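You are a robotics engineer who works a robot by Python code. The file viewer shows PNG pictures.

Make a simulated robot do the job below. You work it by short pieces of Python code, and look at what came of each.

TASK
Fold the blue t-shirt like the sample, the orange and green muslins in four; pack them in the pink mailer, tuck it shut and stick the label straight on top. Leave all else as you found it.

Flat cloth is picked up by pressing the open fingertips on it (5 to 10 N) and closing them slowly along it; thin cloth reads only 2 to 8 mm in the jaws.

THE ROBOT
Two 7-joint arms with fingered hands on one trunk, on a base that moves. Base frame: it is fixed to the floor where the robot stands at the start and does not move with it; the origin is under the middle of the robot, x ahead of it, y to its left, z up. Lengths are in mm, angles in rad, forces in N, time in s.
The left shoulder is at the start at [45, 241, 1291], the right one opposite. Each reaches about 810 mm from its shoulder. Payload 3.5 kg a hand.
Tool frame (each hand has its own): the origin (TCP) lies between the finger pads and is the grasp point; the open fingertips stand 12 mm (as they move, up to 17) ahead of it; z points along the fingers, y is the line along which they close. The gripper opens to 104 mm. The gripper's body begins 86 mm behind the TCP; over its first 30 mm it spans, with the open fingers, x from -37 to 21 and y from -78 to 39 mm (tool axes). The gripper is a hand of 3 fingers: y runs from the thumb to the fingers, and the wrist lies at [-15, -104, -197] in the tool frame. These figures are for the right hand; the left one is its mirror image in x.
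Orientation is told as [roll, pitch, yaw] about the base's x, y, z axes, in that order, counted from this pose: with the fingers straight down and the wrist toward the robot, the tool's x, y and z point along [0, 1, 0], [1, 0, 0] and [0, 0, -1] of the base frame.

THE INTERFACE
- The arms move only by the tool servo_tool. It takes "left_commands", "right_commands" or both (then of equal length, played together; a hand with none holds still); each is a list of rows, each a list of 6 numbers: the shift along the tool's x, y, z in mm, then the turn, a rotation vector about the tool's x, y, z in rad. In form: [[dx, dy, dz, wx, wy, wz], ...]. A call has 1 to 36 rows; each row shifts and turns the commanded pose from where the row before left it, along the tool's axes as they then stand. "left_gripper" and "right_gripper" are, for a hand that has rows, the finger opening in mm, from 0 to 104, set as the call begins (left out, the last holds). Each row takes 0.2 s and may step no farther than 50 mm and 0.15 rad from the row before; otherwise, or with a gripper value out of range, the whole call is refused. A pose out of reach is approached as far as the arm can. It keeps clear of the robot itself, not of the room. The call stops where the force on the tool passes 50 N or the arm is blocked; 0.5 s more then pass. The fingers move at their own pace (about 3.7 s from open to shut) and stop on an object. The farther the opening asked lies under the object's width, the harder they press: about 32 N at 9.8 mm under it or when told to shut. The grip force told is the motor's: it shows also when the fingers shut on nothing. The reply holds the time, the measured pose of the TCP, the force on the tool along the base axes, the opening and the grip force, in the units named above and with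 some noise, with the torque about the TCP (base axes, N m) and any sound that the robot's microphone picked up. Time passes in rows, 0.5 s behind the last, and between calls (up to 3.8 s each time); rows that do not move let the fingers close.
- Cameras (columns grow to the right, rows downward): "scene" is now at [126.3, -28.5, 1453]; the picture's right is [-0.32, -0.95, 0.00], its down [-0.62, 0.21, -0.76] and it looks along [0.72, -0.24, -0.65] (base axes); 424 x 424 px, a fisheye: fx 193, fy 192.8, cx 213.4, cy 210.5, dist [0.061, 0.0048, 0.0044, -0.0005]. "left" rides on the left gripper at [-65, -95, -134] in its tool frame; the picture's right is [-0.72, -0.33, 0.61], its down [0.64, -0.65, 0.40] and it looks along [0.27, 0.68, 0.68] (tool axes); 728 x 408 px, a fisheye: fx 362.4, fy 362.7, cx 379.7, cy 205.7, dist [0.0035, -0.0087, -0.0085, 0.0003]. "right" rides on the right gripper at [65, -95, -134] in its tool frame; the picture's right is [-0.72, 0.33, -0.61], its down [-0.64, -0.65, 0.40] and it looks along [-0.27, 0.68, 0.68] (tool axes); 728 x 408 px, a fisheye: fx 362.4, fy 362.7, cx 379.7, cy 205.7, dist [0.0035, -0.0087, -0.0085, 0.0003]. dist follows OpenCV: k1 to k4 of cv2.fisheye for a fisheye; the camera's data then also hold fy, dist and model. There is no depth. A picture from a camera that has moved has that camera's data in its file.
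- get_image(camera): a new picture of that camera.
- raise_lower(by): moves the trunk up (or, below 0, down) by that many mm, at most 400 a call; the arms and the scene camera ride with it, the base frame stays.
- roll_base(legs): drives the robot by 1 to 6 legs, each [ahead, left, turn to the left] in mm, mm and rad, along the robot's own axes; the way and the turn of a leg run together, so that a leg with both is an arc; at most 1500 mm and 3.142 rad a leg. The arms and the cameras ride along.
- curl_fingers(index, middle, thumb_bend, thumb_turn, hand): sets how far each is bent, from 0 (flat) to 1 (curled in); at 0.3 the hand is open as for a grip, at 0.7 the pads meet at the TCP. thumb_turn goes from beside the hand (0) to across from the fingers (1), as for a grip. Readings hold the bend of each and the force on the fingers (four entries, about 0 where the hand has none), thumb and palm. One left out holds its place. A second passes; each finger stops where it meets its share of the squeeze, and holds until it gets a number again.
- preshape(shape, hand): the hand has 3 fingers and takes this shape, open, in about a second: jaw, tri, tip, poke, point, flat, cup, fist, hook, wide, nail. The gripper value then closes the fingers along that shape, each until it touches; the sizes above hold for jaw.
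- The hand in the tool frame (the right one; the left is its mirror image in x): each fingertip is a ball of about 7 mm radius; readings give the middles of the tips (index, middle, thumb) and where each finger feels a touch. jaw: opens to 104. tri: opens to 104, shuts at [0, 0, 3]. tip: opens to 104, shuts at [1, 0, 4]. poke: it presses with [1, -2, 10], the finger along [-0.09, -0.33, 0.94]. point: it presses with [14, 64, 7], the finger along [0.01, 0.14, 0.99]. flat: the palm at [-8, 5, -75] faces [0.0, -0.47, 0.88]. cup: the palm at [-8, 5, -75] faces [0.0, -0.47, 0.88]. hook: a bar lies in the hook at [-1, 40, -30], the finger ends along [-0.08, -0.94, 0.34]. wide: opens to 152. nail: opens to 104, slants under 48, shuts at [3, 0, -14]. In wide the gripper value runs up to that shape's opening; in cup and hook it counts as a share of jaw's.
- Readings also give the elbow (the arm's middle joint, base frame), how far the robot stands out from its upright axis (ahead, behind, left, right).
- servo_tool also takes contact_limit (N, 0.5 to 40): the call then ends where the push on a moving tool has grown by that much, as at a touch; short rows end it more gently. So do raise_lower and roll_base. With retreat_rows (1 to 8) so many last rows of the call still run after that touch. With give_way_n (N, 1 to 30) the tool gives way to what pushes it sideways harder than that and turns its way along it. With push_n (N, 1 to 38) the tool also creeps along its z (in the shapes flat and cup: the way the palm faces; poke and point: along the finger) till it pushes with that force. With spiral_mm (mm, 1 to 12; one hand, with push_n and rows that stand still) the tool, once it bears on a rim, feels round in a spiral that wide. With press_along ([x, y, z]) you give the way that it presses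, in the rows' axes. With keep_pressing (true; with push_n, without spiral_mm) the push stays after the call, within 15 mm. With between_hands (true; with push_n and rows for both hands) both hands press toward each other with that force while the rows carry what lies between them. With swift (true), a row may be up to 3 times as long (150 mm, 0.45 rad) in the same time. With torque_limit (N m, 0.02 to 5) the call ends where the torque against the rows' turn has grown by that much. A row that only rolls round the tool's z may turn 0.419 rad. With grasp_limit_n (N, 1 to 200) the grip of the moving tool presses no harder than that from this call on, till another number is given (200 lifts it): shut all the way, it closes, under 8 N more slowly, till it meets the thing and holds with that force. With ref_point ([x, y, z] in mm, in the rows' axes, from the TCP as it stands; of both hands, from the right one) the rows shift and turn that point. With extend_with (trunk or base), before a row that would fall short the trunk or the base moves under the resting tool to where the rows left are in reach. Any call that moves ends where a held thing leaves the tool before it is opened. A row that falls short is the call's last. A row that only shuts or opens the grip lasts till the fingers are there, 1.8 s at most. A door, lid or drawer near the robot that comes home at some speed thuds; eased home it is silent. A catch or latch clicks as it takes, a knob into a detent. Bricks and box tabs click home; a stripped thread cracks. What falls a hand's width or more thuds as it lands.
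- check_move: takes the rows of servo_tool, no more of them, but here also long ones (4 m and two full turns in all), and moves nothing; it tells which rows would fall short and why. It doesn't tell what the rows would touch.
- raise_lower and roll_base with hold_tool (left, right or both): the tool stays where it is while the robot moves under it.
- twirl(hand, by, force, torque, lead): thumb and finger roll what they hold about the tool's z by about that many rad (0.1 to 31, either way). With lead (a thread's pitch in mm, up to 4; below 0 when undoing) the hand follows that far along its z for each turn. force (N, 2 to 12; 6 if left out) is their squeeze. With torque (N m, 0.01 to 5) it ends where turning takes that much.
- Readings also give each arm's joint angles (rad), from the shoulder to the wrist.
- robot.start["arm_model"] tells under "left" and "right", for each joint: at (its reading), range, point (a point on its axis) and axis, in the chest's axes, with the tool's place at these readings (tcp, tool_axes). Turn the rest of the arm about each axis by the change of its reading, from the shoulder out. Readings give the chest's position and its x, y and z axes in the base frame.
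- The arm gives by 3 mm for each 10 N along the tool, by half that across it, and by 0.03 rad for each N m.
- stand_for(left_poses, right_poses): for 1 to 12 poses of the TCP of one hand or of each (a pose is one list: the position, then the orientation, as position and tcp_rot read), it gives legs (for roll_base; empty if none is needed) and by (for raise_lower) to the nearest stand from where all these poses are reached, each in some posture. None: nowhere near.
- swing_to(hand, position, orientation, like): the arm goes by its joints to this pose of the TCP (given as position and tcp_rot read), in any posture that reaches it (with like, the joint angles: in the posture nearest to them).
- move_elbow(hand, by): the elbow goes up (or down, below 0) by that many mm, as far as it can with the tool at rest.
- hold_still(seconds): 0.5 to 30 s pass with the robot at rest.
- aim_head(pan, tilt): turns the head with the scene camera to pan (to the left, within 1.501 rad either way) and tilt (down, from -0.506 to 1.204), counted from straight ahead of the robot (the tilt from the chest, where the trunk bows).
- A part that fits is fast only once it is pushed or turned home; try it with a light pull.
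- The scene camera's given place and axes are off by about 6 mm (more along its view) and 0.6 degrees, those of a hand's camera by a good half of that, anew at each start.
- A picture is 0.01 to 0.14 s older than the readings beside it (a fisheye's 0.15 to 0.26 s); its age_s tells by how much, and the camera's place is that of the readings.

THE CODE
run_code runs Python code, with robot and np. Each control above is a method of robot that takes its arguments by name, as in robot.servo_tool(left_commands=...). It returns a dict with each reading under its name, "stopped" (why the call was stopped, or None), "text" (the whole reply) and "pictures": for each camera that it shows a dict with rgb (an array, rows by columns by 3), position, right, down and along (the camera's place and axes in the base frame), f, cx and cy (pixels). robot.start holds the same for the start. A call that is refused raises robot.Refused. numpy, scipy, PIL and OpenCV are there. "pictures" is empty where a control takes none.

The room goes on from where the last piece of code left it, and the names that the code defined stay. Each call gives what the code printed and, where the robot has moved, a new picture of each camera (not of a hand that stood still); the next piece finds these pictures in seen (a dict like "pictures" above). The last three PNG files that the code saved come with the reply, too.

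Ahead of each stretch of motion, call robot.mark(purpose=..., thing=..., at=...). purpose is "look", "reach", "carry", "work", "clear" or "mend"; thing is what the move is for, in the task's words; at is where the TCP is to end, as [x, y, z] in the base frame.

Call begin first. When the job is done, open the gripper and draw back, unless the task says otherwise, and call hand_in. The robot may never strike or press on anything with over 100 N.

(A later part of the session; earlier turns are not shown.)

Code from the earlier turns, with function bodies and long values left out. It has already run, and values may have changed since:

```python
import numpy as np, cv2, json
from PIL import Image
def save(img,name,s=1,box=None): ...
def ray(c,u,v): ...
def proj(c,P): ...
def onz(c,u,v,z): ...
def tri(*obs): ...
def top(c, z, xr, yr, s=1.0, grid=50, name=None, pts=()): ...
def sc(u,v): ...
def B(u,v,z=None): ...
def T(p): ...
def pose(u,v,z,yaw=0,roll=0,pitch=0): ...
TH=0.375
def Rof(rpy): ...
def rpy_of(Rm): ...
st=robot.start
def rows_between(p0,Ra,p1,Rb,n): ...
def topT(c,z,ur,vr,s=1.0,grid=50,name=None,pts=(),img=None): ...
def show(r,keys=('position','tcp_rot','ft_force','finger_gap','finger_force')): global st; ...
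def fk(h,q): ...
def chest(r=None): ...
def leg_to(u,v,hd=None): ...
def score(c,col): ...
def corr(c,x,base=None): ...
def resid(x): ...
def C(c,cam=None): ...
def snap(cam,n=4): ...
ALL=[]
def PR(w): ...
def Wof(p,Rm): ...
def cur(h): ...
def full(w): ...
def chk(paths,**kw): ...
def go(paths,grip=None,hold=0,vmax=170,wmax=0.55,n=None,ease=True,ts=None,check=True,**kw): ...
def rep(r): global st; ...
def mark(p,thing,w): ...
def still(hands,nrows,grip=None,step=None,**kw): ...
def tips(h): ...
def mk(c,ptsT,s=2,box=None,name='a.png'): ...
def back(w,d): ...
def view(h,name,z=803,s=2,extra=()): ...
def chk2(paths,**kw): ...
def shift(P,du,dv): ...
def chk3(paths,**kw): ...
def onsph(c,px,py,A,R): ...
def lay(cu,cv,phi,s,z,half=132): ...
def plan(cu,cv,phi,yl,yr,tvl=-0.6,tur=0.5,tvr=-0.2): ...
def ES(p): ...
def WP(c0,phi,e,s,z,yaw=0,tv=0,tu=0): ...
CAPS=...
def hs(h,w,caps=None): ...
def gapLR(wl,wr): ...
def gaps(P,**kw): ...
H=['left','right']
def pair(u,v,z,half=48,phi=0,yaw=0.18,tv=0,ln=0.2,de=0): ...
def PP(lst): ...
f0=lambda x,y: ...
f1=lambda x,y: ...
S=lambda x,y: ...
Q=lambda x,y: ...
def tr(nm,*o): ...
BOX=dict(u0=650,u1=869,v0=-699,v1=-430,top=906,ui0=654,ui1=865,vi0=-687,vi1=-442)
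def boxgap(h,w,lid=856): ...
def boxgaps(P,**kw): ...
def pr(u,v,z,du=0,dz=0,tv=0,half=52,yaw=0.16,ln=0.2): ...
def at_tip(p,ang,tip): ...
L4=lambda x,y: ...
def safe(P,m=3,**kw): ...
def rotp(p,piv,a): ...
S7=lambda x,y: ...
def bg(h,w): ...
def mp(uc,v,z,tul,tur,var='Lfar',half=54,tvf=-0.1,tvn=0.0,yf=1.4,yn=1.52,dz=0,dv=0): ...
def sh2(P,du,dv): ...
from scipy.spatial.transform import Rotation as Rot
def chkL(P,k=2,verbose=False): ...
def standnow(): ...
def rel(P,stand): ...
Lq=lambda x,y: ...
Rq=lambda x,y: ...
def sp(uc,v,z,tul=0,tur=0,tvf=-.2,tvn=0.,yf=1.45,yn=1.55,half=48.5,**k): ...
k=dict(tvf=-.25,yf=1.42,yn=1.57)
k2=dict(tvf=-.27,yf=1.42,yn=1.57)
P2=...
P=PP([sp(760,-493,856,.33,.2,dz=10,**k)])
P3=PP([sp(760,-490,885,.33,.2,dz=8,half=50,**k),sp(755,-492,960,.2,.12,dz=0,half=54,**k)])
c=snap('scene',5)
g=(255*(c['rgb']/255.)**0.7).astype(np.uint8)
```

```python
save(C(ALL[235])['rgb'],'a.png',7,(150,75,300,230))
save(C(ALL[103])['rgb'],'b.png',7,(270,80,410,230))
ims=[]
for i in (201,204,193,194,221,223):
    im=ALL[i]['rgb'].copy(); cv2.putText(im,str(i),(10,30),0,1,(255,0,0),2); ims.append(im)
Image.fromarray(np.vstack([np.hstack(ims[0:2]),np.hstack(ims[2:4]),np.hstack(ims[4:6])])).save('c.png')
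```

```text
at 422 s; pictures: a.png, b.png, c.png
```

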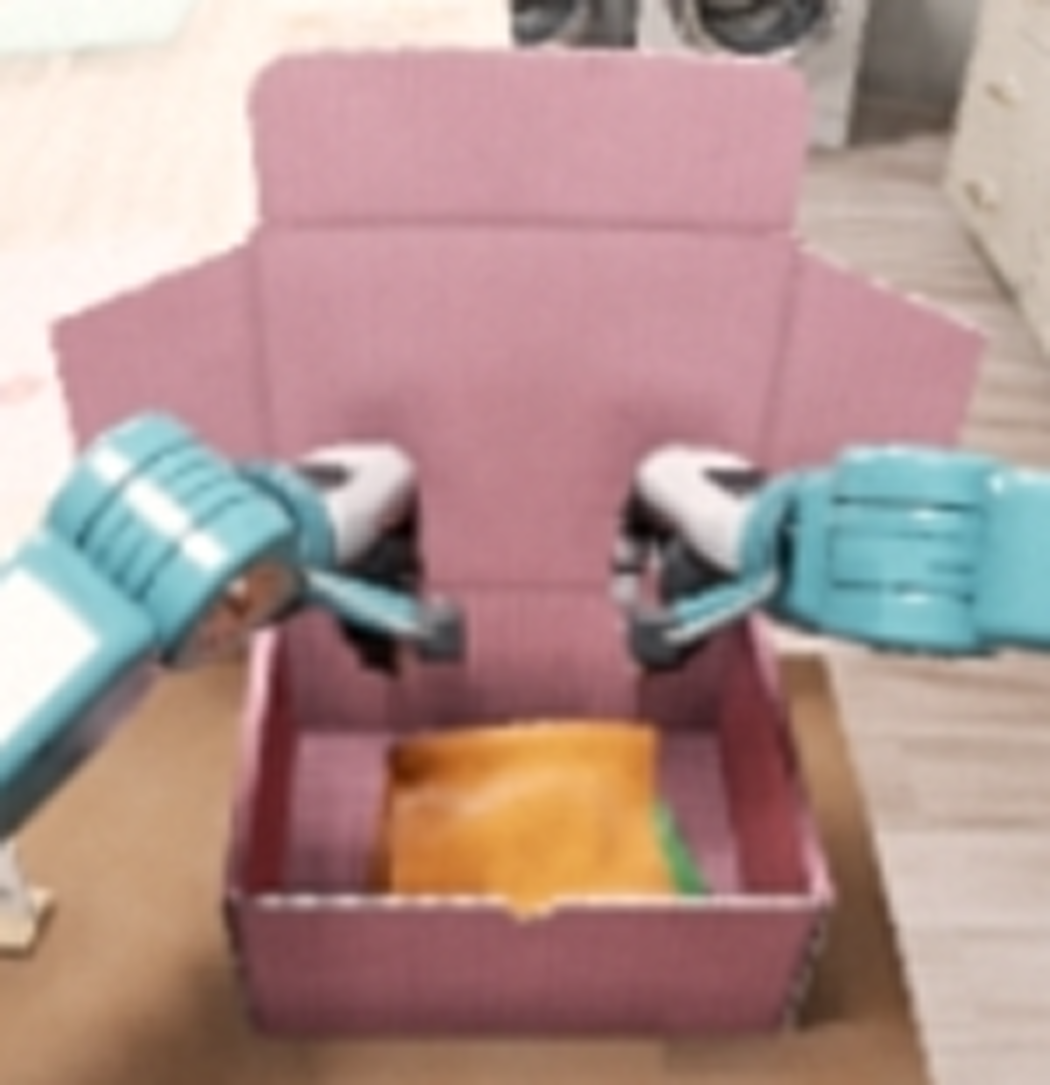

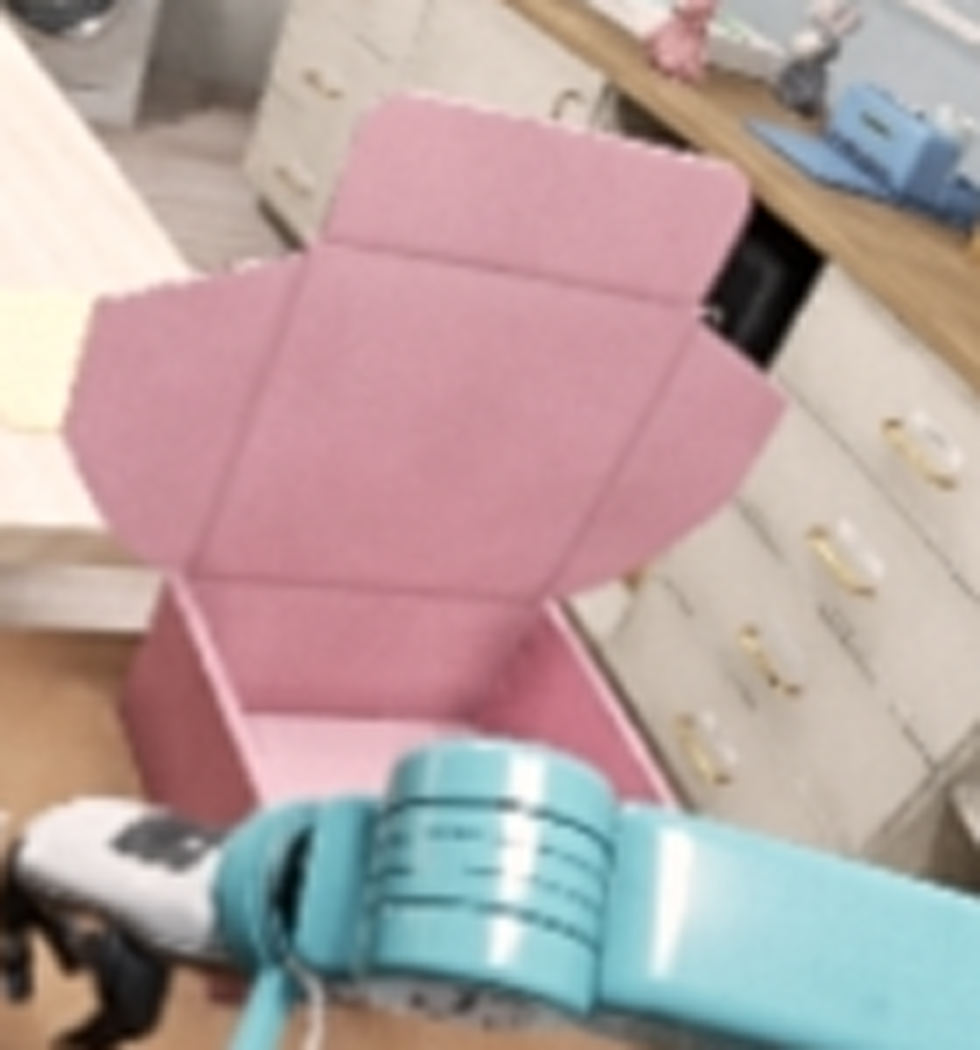

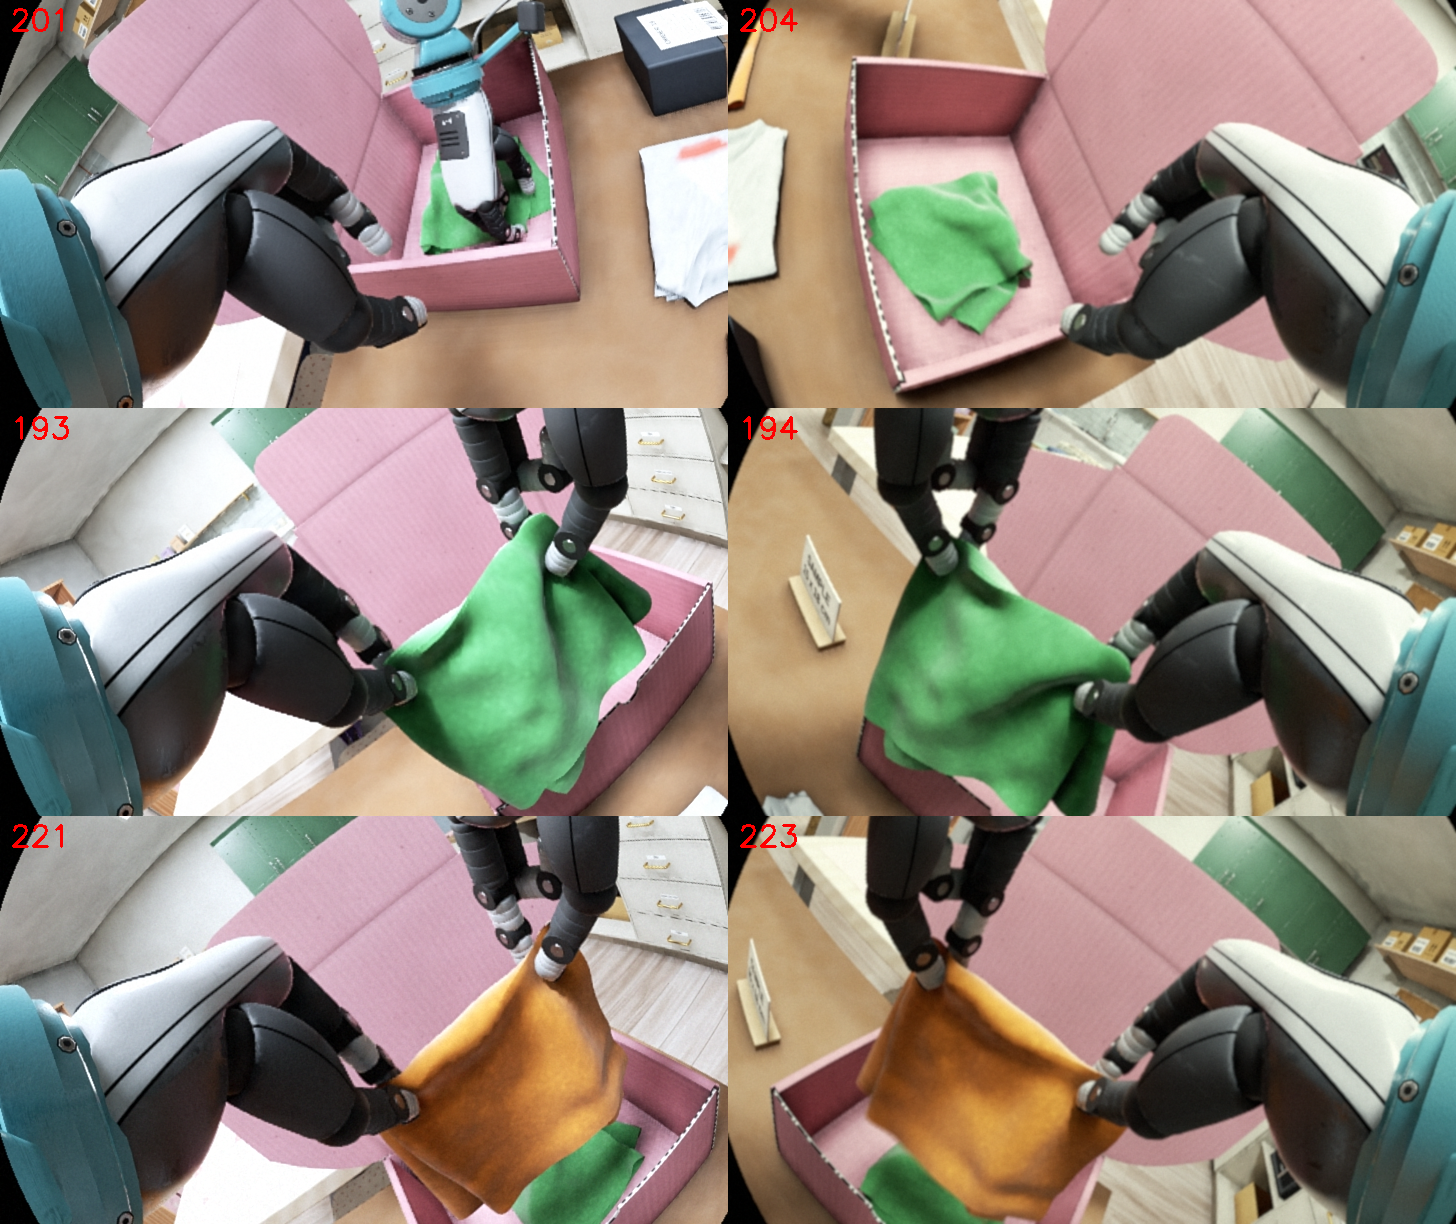

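```python
A=lambda i:C(ALL[i])
tr('L notch',(A(233),*Q(137,133)),(A(201),150,130),(A(193),262,119),(A(194),389,61))
tr('R notch',(A(234),*Q(1232,140)),(A(204),628,143))
tr('hinge R',(A(233),*Q(1030,150)),(A(201),384,96))
tr('hinge L',(A(234),*Q(338,152)),(A(204),320,76))
sa=lambda x,y:(A(235),150+x/7-.5,75+y/7-.5); sb=lambda x,y:(A(103),270+x/7-.5,80+y/7-.5)
tr('L flap corner',sa(52,325),sb(97,298),(A(194),299,43))
tr('L flap corner scene',sa(52,325),sb(97,298))
tr('R flap corner scene',sa(988,340),sb(788,403))
tr('L notch scene',sa(259,226),sb(322,243)); tr('R notch scene',sa(796,231),sb(700,308))
def frontT(c,u0,lean,vr=(-800,-320),zr=(880,1240),s=2.5,grid=20):
    zs=np.arange(zr[1],zr[0],-1/s); vs=np.arange(vr[1],vr[0],-1/s)
    Z,V=np.meshgrid(zs,vs,indexing='ij'); U=u0+lean*(Z-906); cc,ss=np.cos(TH),np.sin(TH)
    uv=proj(c,np.stack([U*cc-V*ss,U*ss+V*cc,Z],-1)).astype(np.float32)
    im=cv2.remap(np.ascontiguousarray(c['rgb']),uv[...,0],uv[...,1],cv2.INTER_CUBIC); ov=im.copy()
    gz=range(int(np.ceil(zr[0]/grid))*grid,zr[1]+1,grid); gv=range(int(np.ceil(vr[0]/grid))*grid,vr[1]+1,grid)
    for z in gz: r=int(round((zr[1]-z)*s)); cv2.line(ov,(0,r),(im.shape[1],r),(0,0,0),1)
    for v in gv: q=int(round((vr[1]-v)*s)); cv2.line(ov,(q,0),(q,im.shape[0]),(0,0,0),1)
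    im=cv2.addWeighted(ov,.15,im,.85,0)
    for z in gz: cv2.putText(im,str(z),(2,int((zr[1]-z)*s)-2),0,.42,(0,0,255),1,cv2.LINE_AA)
    for v in gv: cv2.putText(im,str(v),(int((vr[1]-v)*s)+1,12),0,.42,(0,0,255),1,cv2.LINE_AA)
    return im
```

```text
L notch [ 860.2 -433.7 1125. ] [ 5.2  8.5 23.1 10.9]
R notch [ 852.2 -680.2 1120.5] [0.3 0.3]
hinge R [ 863.6 -693.   908. ] [2. 2.]
hinge L [ 874.3 -419.4  901.3] [1.8 1.8]
L flap corner [ 867.4 -343.5 1074.3] [2.8 0.3 2.6]
L flap corner scene [ 863.6 -342.2 1075.5] [0.9 0.9]
R flap corner scene [ 863.8 -783.  1073.1] [0.9 0.9]
L notch scene [ 859.9 -444.2 1119.8] [0.2 0.2]
R notch scene [ 861.2 -679.6 1120.7] [0.1 0.1]
at 422 s; pictures: none, as the robot has not moved
```

```python
Image.fromarray(frontT(A(243),860,0)).save('a.png')
Image.fromarray(np.vstack([np.hstack([frontT(A(i),858,0,s=1.6) for i in r_]) for r_ in ((201,204),(233,234))])).save('b.png')
Image.fromarray(frontT(A(103),862,0)).save('c.png')
```

```text
at 422 s; pictures: a.png, b.png, c.png
```

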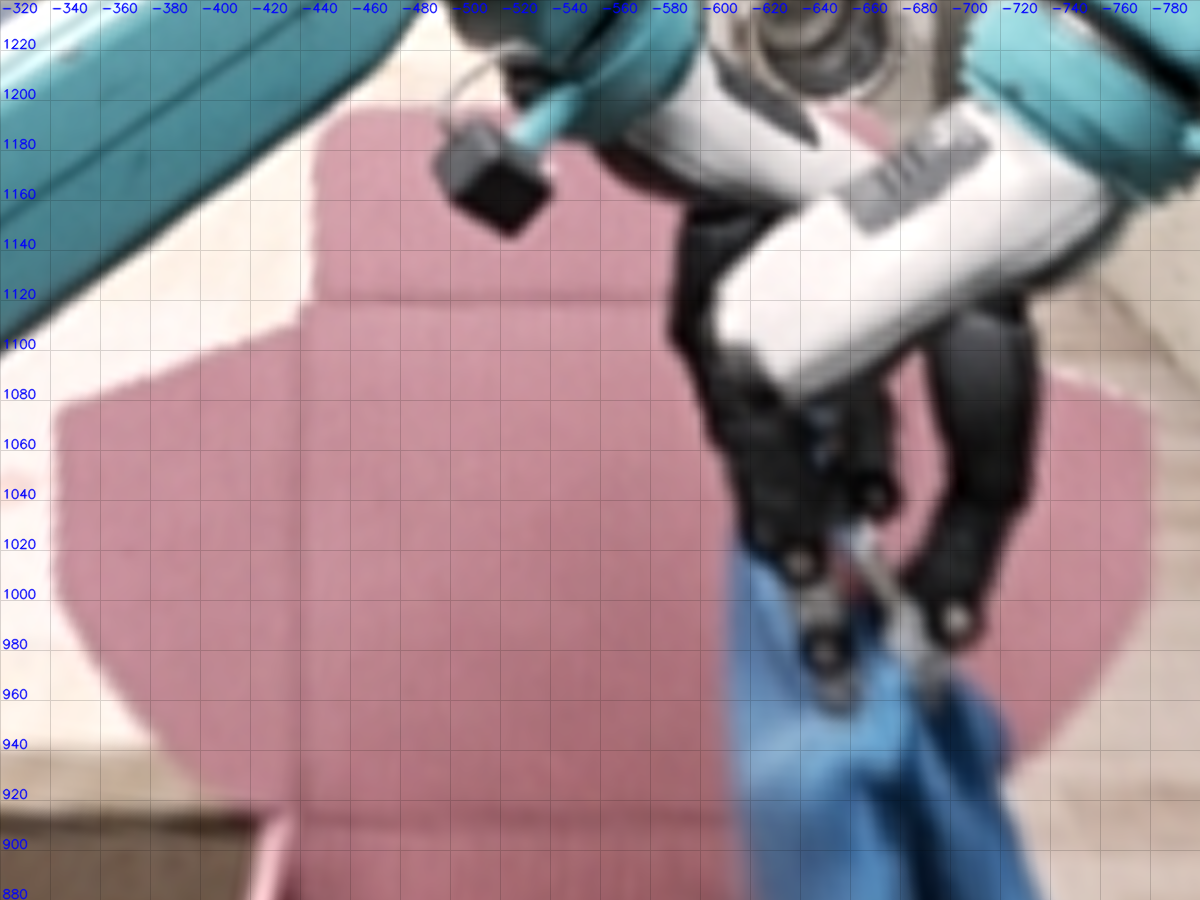

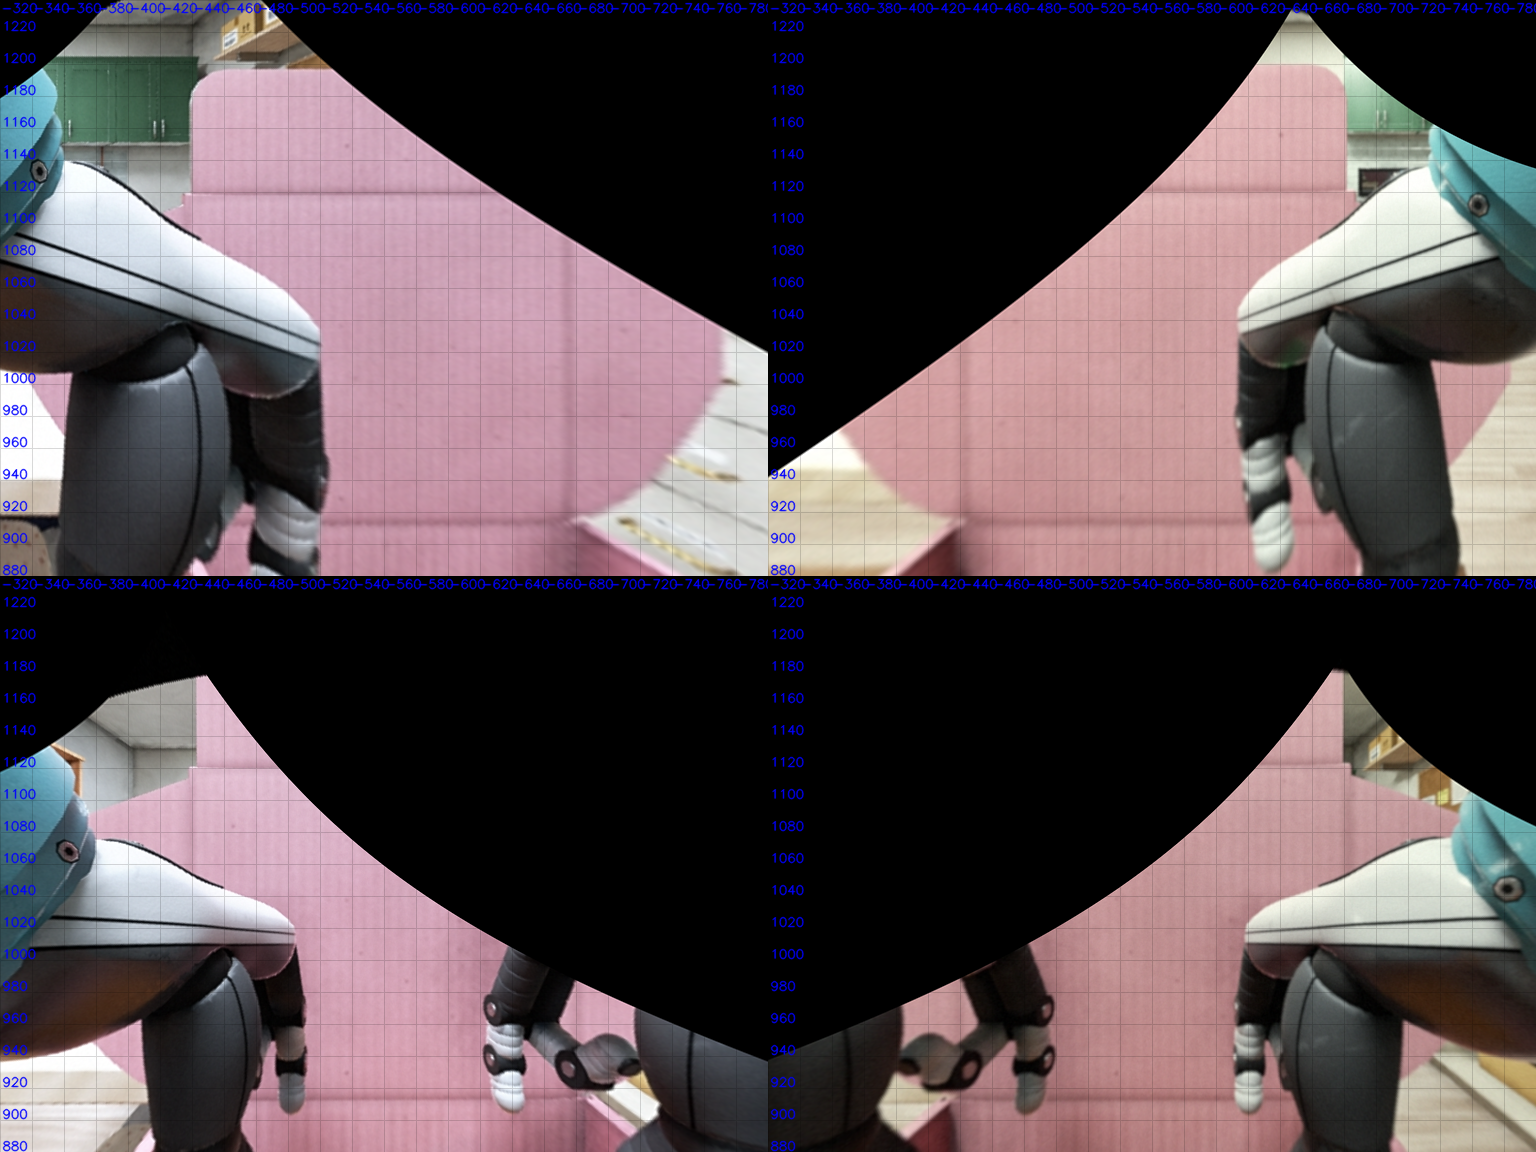

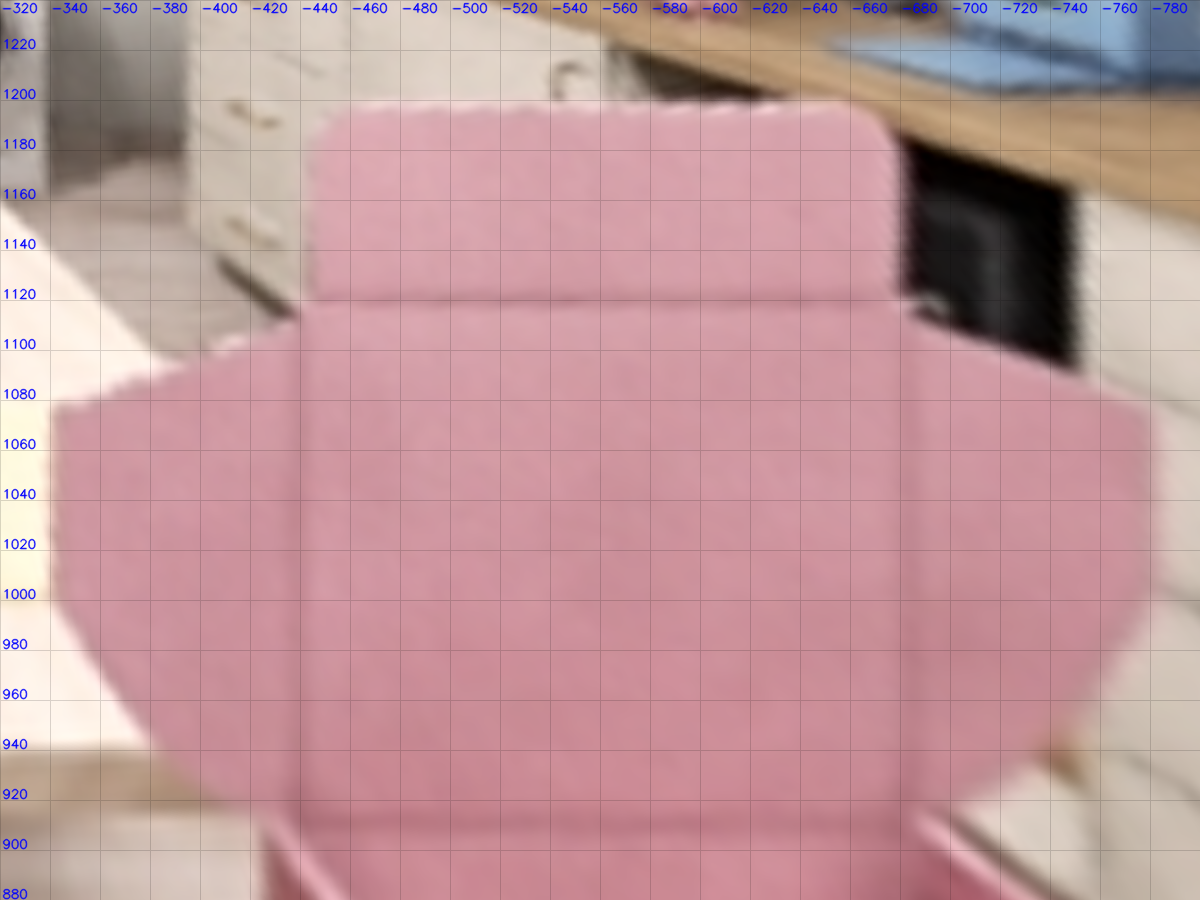

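```python
LID=dict(u=860.,z=912.,vl=-439.,vr=-684.,L=207.5,t=78.)
D=np.deg2rad
def lidax(th): return np.array([-np.sin(th),0,np.cos(th)]),np.array([-np.cos(th),0,-np.sin(th)])
def flap_pt(h,s,w,th,ph,off=0):
    es,en=lidax(th); sg=1 if h=='left' else -1; ev=np.array([0,sg,0.])
    return np.array([LID['u'],LID['vl' if h=='left' else 'vr'],LID['z']])+s*es+w*(np.cos(ph)*ev+np.sin(ph)*en)+off*(np.sin(ph)*ev-np.cos(ph)*en)
def tuck_pt(v,t,th,be,off=0):
    es,en=lidax(th); return np.array([LID['u'],v,LID['z']])+LID['L']*es+t*(np.cos(be)*es+np.sin(be)*en)+off*(np.sin(be)*es-np.cos(be)*en)
RzT=Rot.from_euler('z',TH).as_matrix()
def Wzy(p,z,y):
    z=np.array(z,float); z/=np.linalg.norm(z); y=np.array(y,float); y-=z*(y@z); y/=np.linalg.norm(y)
    return Wof(np.array(B(*p)),RzT@np.stack([np.cross(y,z),y,z],1))
def sideW(h,p,psi,pit,tip=(0,0,0)):
    sg=1 if h=='left' else -1
    z=np.array([np.sin(psi)*np.cos(pit),-sg*np.cos(psi)*np.cos(pit),-np.sin(pit)]); y=np.array([np.cos(psi),sg*np.sin(psi),0])
    x=np.cross(y,z); return Wzy(np.array(p)-(tip[0]*x+tip[1]*y+tip[2]*z),z,y)
def rowsR(h,ws,start=None):
    L=[PR(cur(h) if start is None else full(start))]+[PR(full(w)) for w in ws]
    return [[float(x) for x in np.r_[R0.T@(p1-p0),Rot.from_matrix(R0.T@R1).as_rotvec()]] for (p0,R0),(p1,R1) in zip(L,L[1:])]
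def chkR(P,verbose=False):
    t=robot.check_move(**{h+'_commands':rowsR(h,P[h]) for h in P})['text']
    if verbose: print(t)
    out=[l[:230] for l in t.split('\n') if 'fall short' in l]
    return out or 'ok'
def slerpW(a,b,n,ease=False):
    (p0,R0),(p1,R1)=PR(full(a)),PR(full(b)); rv=Rot.from_matrix(R0.T@R1).as_rotvec(); out=[]
    for t in np.linspace(0,1,n+1)[1:]:
        if ease: t=t*t*(3-2*t)
        out.append(Wof(p0+(p1-p0)*t,R0@Rot.from_rotvec(rv*t).as_matrix()))
    return out
SP,WPN=150,79; TIP=(0,-1.5,4)
keys=[(0,0,20,25),(0,25,30,25),(2,55,48,25),(6,82,64,24),(14,95,73,23),(32,96,75,20),(52,96,75,17)]
fold={h:[sideW(h,flap_pt(h,SP,WPN,D(a),D(b)),D(c_),D(d),TIP) for a,b,c_,d in keys] for h in H}
for h in H: print(np.round(fold[h],2))
pre={h:back(fold[h][0],45) for h in H}
P={h:slerpW(cur(h),pre[h],6)+fold[h] for h in H}
print(chkR(P,True))
print([int(gapLR(a,b)) for a,b in zip(P['left'],P['right'])])
```

```text
[[ 860.17 -356.08 1063.69    0.71   -0.63   -1.02]
 [ 826.1  -363.51 1063.69    0.94   -0.82   -0.9 ]
 [ 788.4  -390.15 1061.34    1.21   -1.01   -0.65]
 [ 763.89 -425.06 1054.63    1.37   -1.11   -0.41]
 [ 744.27 -443.37 1040.07    1.45   -1.15   -0.27]
 [ 710.64 -444.84  998.94    1.48   -1.21   -0.25]
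 [ 690.12 -444.82  943.61    1.49   -1.26   -0.25]]
[[ 860.17 -766.92 1063.69   -0.71   -0.63    1.02]
 [ 826.1  -759.49 1063.69   -0.94   -0.82    0.9 ]
 [ 788.4  -732.85 1061.34   -1.21   -1.01    0.65]
 [ 763.89 -697.94 1054.63   -1.37   -1.11    0.41]
 [ 744.27 -679.63 1040.07   -1.45   -1.15    0.27]
 [ 710.64 -678.16  998.94   -1.48   -1.21    0.25]
 [ 690.12 -678.18  943.61   -1.49   -1.26    0.25]]
every row is in reach
left fingertips at the last pose, as now bent (base frame): [[807.0, -140.0, 941.0], [759.0, -170.0, 947.0], [811.0, -183.0, 942.0]]
right fingertips at the last pose, as now bent (base frame): [[908.0, -393.0, 942.0], [851.0, -403.0, 949.0], [881.0, -358.0, 943.0]]
ok
[56, 130, 216, 298, 381, 455, 379, 360, 279, 134, 36, 20, 22]
at 422 s; pictures: scene
```

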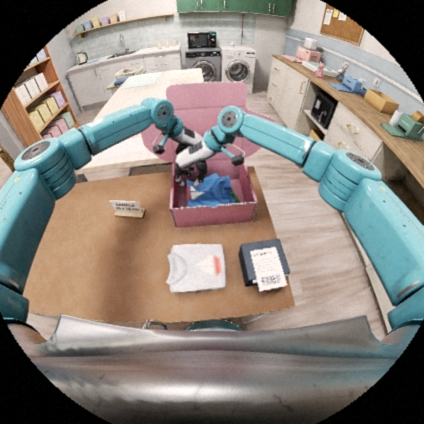

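```python
from scipy.interpolate import PchipInterpolator
from scipy.spatial import cKDTree
from matplotlib.path import Path as _MP
```

```text
Traceback (most recent call last):
  File "code171", line 3, in <module>
    from matplotlib.path import Path as _MP
ModuleNotFoundError: No module named 'matplotlib'
at 422 s; pictures: none, as the robot has not moved
```

```python
from scipy.interpolate import PchipInterpolator
from scipy.spatial import cKDTree
_fs=np.array([2,12,28,50,88,164,200]); _fw=np.array([8,30,55,73,97.5,97.5,0])
def lidpts(th,pl,pr_,be,d=4):
    es,en=lidax(th); o=np.array([LID['u'],0,LID['z']]); ev=np.array([0,1.,0]); out={}
    S_,V_=np.meshgrid(np.arange(0,LID['L']+.1,d),np.arange(LID['vr'],LID['vl']+.1,d))
    out['lid']=o+S_.reshape(-1,1)*es+V_.reshape(-1,1)*ev
    sw=[(s,w) for s in np.arange(2,200.1,d) for w in np.linspace(0,np.interp(s,_fs,_fw),25)]
    out['fl']=np.array([flap_pt('left',s,w,th,pl) for s,w in sw]); out['fr']=np.array([flap_pt('right',s,w,th,pr_) for s,w in sw])
    T_,V_=np.meshgrid(np.linspace(0,LID['t'],21),np.arange(-680,-442.9,d))
    out['tuck']=o+LID['L']*es+T_.reshape(-1,1)*(np.cos(be)*es+np.sin(be)*en)+V_.reshape(-1,1)*ev
    return out
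def capsg(g):
    c_=[[np.array(a,float),np.array(b,float),r] for a,b,r in CAPS]
    c_[0][0][1]+=g/2-3; c_[0][1][1]+=g*.3; c_[1][0][1]+=g*.3; c_[3][0][1]-=g/2-4; c_[3][1][1]-=g*.3; c_[4][0][1]-=g*.3
    c_[0][2]=8; c_[3][2]=9
    return c_
BOX['top']=910
def clear(h,w,state,g=0,skip=()):
    s=hs(h,w,capsg(g)); out={}
    for k_,p in state.items():
        if k_ in skip: continue
        out[k_]=(cKDTree(p).query(s[:,:3])[0]-s[:,3]-1.5).min()
    b=BOX; p=s[:,:3]
    def dbox(lo,hi): return (np.linalg.norm(np.maximum(np.maximum(np.array(lo)-p,p-np.array(hi)),0),axis=1)-s[:,3]).min()
    out['walls']=min(dbox((b['u0'],b['v0'],800),(b['ui0'],b['v1'],b['top'])),dbox((b['ui1'],b['v0'],800),(b['u1'],b['v1'],b['top'])),dbox((b['u0'],b['vi1'],800),(b['u1'],b['v1'],b['top'])),dbox((b['u0'],b['v0'],800),(b['u1'],b['vi0'],b['top'])))
    out['other']=min(dbox((415,-745,800),(530,-615,885)),dbox((690,-310,800),(755,-180,872)),dbox((420,-580,800),(582,-400,825)),dbox((340,-750,780),(933,385,800.5)))
    return out
def clearP(h,ws,state,g=0,skip=()):
    r_=[clear(h,w,state[i] if isinstance(state,list) else state,g,skip) for i,w in enumerate(ws)]
    return {k_:int(min(x[k_] for x in r_)) for k_ in r_[0]}
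def smooth(h,wps,n,ts=None,start=None,ease=True):
    ws=[cur(h) if start is None else full(start)]+[full(w) for w in wps]; PRs=[PR(w) for w in ws]
    p=np.array([a for a,_ in PRs]); R0=PRs[0][1]; rv=np.array([Rot.from_matrix(R0.T@b).as_rotvec() for _,b in PRs])
    if ts is None:
        d=np.maximum(np.linalg.norm(np.diff(p,axis=0),axis=1),300*np.linalg.norm(np.diff(rv,axis=0),axis=1)); ts=np.r_[0,np.cumsum(d)]/d.sum()
    t=np.linspace(0,1,n+1)[1:]
    if ease: t=.45*t+.55*t*t*(3-2*t)
    from scipy.interpolate import CubicSpline
    pp=CubicSpline(ts,p,bc_type='natural')(t); rr=CubicSpline(ts,rv,bc_type='natural')(t)
    return [Wof(a,R0@Rot.from_rotvec(b).as_matrix()) for a,b in zip(pp,rr)]
def goR(P,grip=None,hold=0,check=True,**kw):
    a={h+'_commands':rowsR(h,P[h])+[[0.]*6]*hold for h in P}
    if check:
        t=robot.check_move(**a)['text']
        if 'fall short' in t: print(t); raise RuntimeError('not in reach')
    for h,g in (grip or {}).items(): a[h+'_gripper']=g
    return rep(robot.servo_tool(**a,**kw))
def steps(P): return {h:(round(max(np.linalg.norm(r[:3]) for r in rowsR(h,P[h])),1),round(max(np.linalg.norm(r[3:]) for r in rowsR(h,P[h])),3)) for h in P}
OPEN=lidpts(0,0,0,0)
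pre={h:sideW(h,flap_pt(h,SP+8,WPN+48,0,0),D(20),D(25),TIP) for h in H}
def via(h,p,f): 
    w=np.array(slerpW(cur(h),pre[h],20)[int(f*20)-1]); w[:3]=p; return w
PA={'left':smooth('left',[via('left',(795,-440,1005),.3),via('left',(800,-335,1055),.7),pre['left']],22),
    'right':smooth('right',[via('right',(715,-610,1010),.3),via('right',(785,-785,1060),.7),pre['right']],22)}
for h in H: print(h,clearP(h,PA[h],OPEN,44))
print(steps(PA),chkR(PA),[int(gapLR(a,b)) for a,b in zip(PA['left'],PA['right'])][:6])
```

```text
left {'lid': 23, 'fl': 15, 'fr': 139, 'tuck': 28, 'walls': 50, 'other': 149}
right {'lid': 69, 'fl': 131, 'fr': 20, 'tuck': 76, 'walls': 57, 'other': 148}
{'left': (np.float64(18.5), np.float64(0.127)), 'right': (np.float64(30.8), np.float64(0.12))} ok [19, 23, 31, 47, 66, 91]
at 422 s; pictures: scene
```

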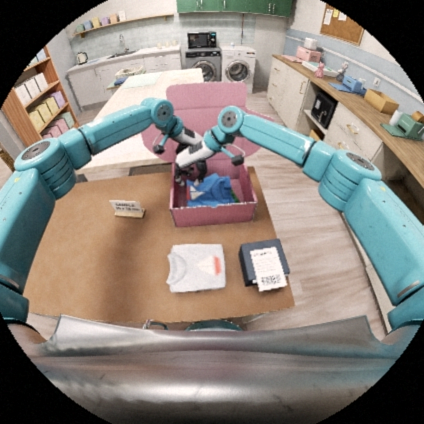

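```python
mark('reach','pink mailer',fold['left'][0])
goR(PA,grip={'left':40,'right':40})
cl=snap('left',2); cr=snap('right',2); c=snap('scene',4)
def drawlid(c_,state,name,s=1.8,extra=()):
    im=cv2.resize(c_['rgb'],None,fx=s,fy=s,interpolation=cv2.INTER_CUBIC); th,pl,pr_,be=state; es,en=lidax(th); o=np.array([LID['u'],0,LID['z']])
    polys=[[flap_pt(h,a,b,th,p_) for a,b in [(2,0)]+list(zip(_fs,_fw))+[(2,0)]] for h,p_ in(('left',pl),('right',pr_))]
    polys.append([tuck_pt(v,t,th,be) for v,t in((-443,0),(-443,78),(-680,78),(-680,0),(-443,0))])
    polys.append([np.array([u,v,910.]) for u,v in((BOX['u0'],BOX['v1']),(BOX['u0'],BOX['v0']),(860,BOX['v0']),(860,BOX['v1']),(BOX['u0'],BOX['v1']))])
    for pl_ in polys:
        for a,b in zip(pl_,pl_[1:]):
            for t in np.linspace(0,1,max(2,int(np.linalg.norm(b-a)/8))):
                q=proj(c_,np.array(B(*(a+(b-a)*t)))); 
                if np.all(np.abs(q)<3000): cv2.circle(im,(int((q[0]+.5)*s),int((q[1]+.5)*s)),1,(0,0,255),-1)
    for p in extra:
        q=proj(c_,np.array(B(*p))); cv2.drawMarker(im,(int((q[0]+.5)*s),int((q[1]+.5)*s)),(255,0,0),cv2.MARKER_CROSS,12)
    Image.fromarray(im).save(name)
drawlid(cl,(0,0,0,0),'l.png',extra=[flap_pt('left',SP,WPN,0,0)]); drawlid(cr,(0,0,0,0),'r.png',extra=[flap_pt('right',SP,WPN,0,0)])
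topT(c,845,(620,900),(-720,-400),3,name='c.png');
```

```text
l [ 859.9 -308.3 1070.9] ang[ 0.72 -0.64 -1.02] F[-1.7  3.1  2.9] gap 41.0 gf 0.0 ff [0.0, 0.0, 0.0]
  r [ 862.4 -814.6 1070.8] ang[-0.7  -0.62  1.02] F[ 2.1 -0.4 -0.7] gap 40.7 gf 0.0 ff [0.0, 0.0, 0.0]
at 427 s; pictures: scene, right, left, l.png, r.png, c.png
```

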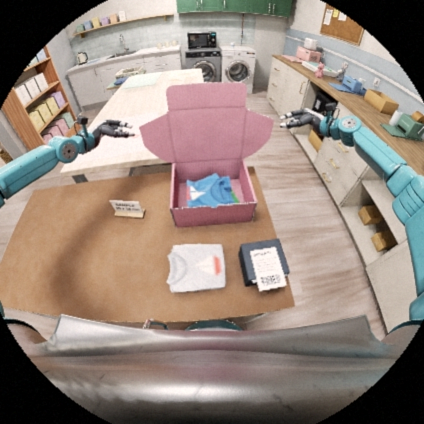

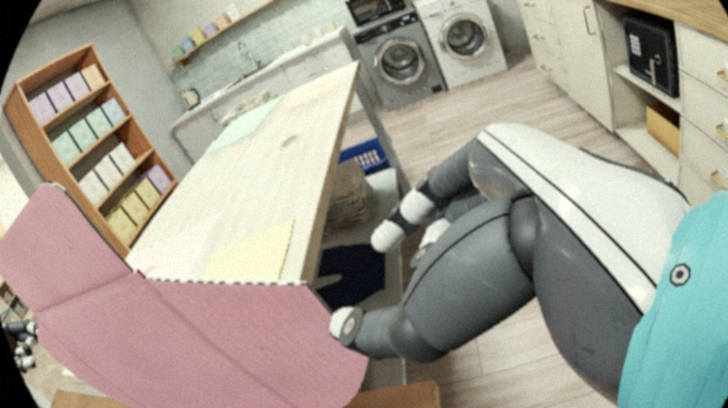

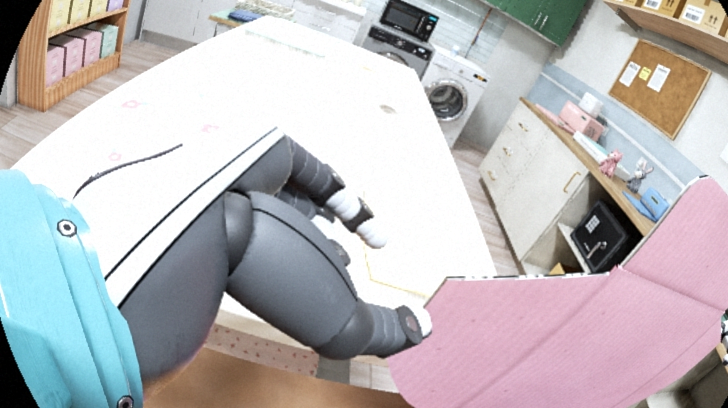

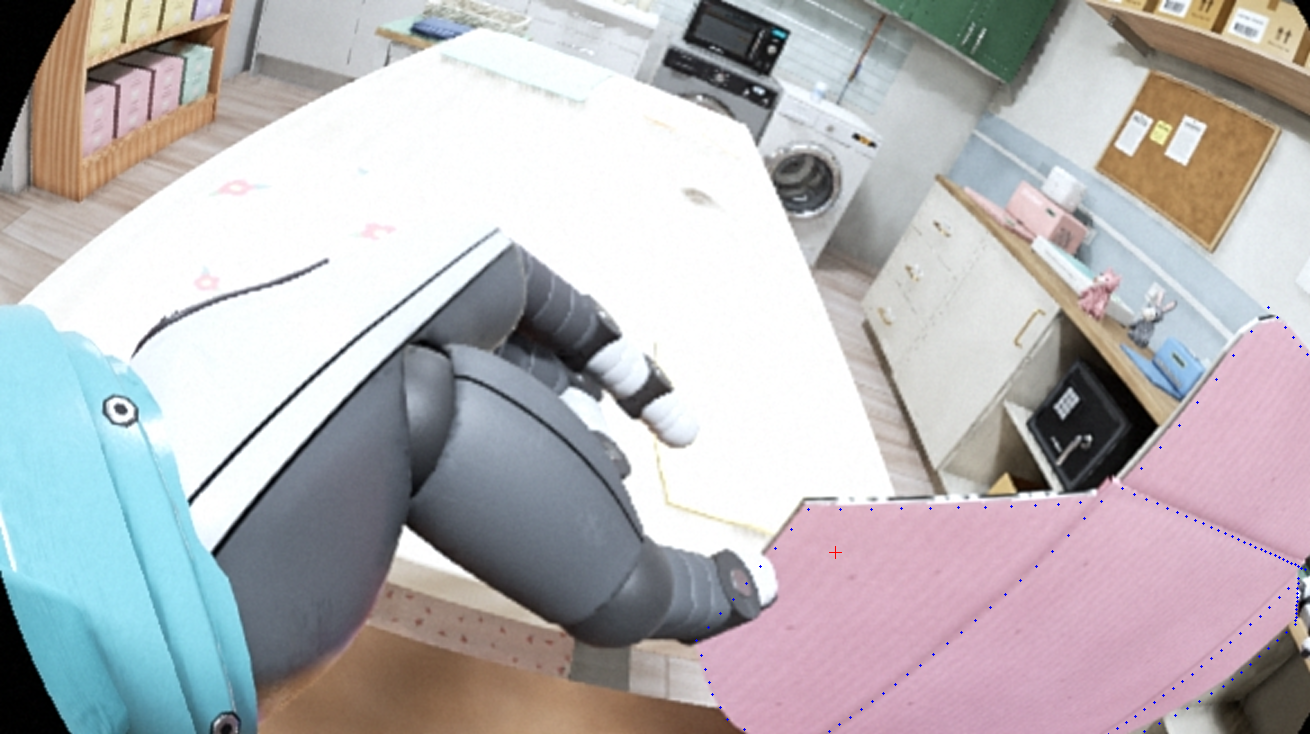

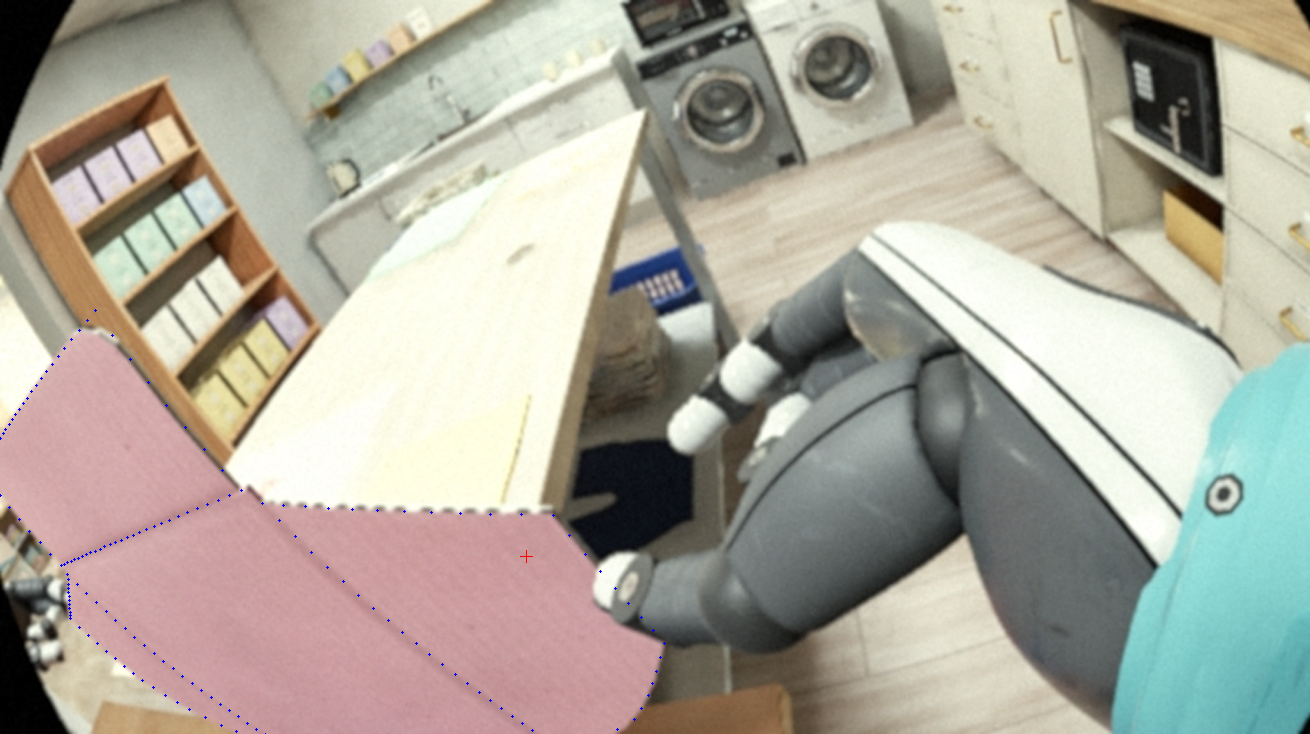

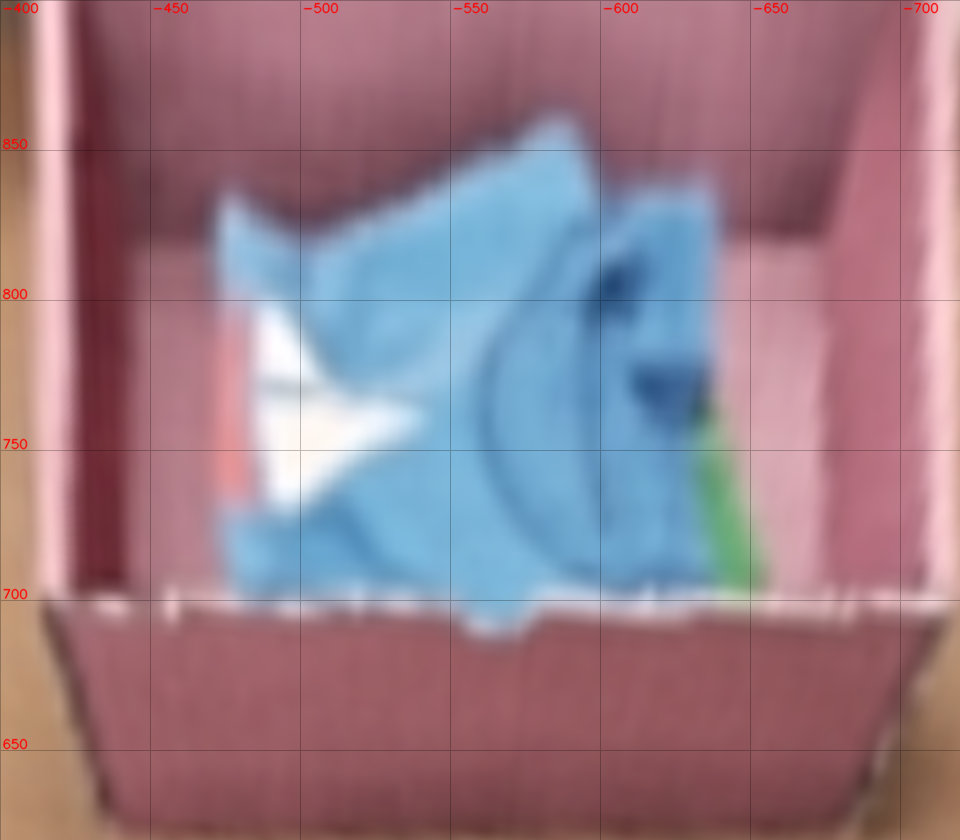

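```python
PB={h:slerpW(cur(h),fold[h][0],4,ease=True) for h in H}
for h in H: print(h,clearP(h,PB[h],OPEN,40))
goR(PB)
still(H,8,grip={'left':0,'right':0},grasp_limit_n=9)
print(st['left_fingertips'],st['right_fingertips']); print(tips('left'),tips('right'))
cl=snap('left',2); cr=snap('right',2)
drawlid(cl,(0,0,0,0),'l.png'); drawlid(cr,(0,0,0,0),'r.png')
```

```text
left {'lid': 66, 'fl': 15, 'fr': 307, 'tuck': 88, 'walls': 155, 'other': 192}
right {'lid': 65, 'fl': 307, 'fr': 14, 'tuck': 87, 'walls': 155, 'other': 253}
  l [ 859.6 -354.9 1063.3] ang[ 0.72 -0.64 -1.02] F[-1.5  3.1  2.7] gap 41.0 gf 0.1 ff [0.1, 0.0, 0.0]
  r [ 859.9 -766.6 1064.1] ang[-0.71 -0.64  1.02] F[ 2.3 -0.6 -0.8] gap 40.7 gf 0.1 ff [0.1, 0.1, 0.1]
  l [ 859.5 -354.9 1063.2] ang[ 0.72 -0.64 -1.02] F[-1.   3.1  3. ] gap 0.0 gf 9.0 ff [8.4, 0.1, 8.3]
  r [ 859.5 -766.9 1064. ] ang[-0.7  -0.63  1.03] F[ 2.1  0.  -0.9] gap 0.0 gf 9.1 ff [10.5, 0.0, 10.9]
[[-2.0, 3.7, 3.8], [9.1, -2.8, -58.0], [0.2, -9.7, 2.2]] [[1.9, 2.7, 2.3], [-9.3, -2.8, -57.4], [-0.2, -11.4, 3.1]]
[[ 864.5 -357.6 1063.4]
 [ 837.5 -302.9 1079.4]
 [ 851.1 -360.  1062.1]] [[ 863.  -765.1 1064.8]
 [ 838.2 -818.8 1079.5]
 [ 849.7 -760.5 1062.5]]
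at 432 s; pictures: scene, right, left, l.png, r.png
```

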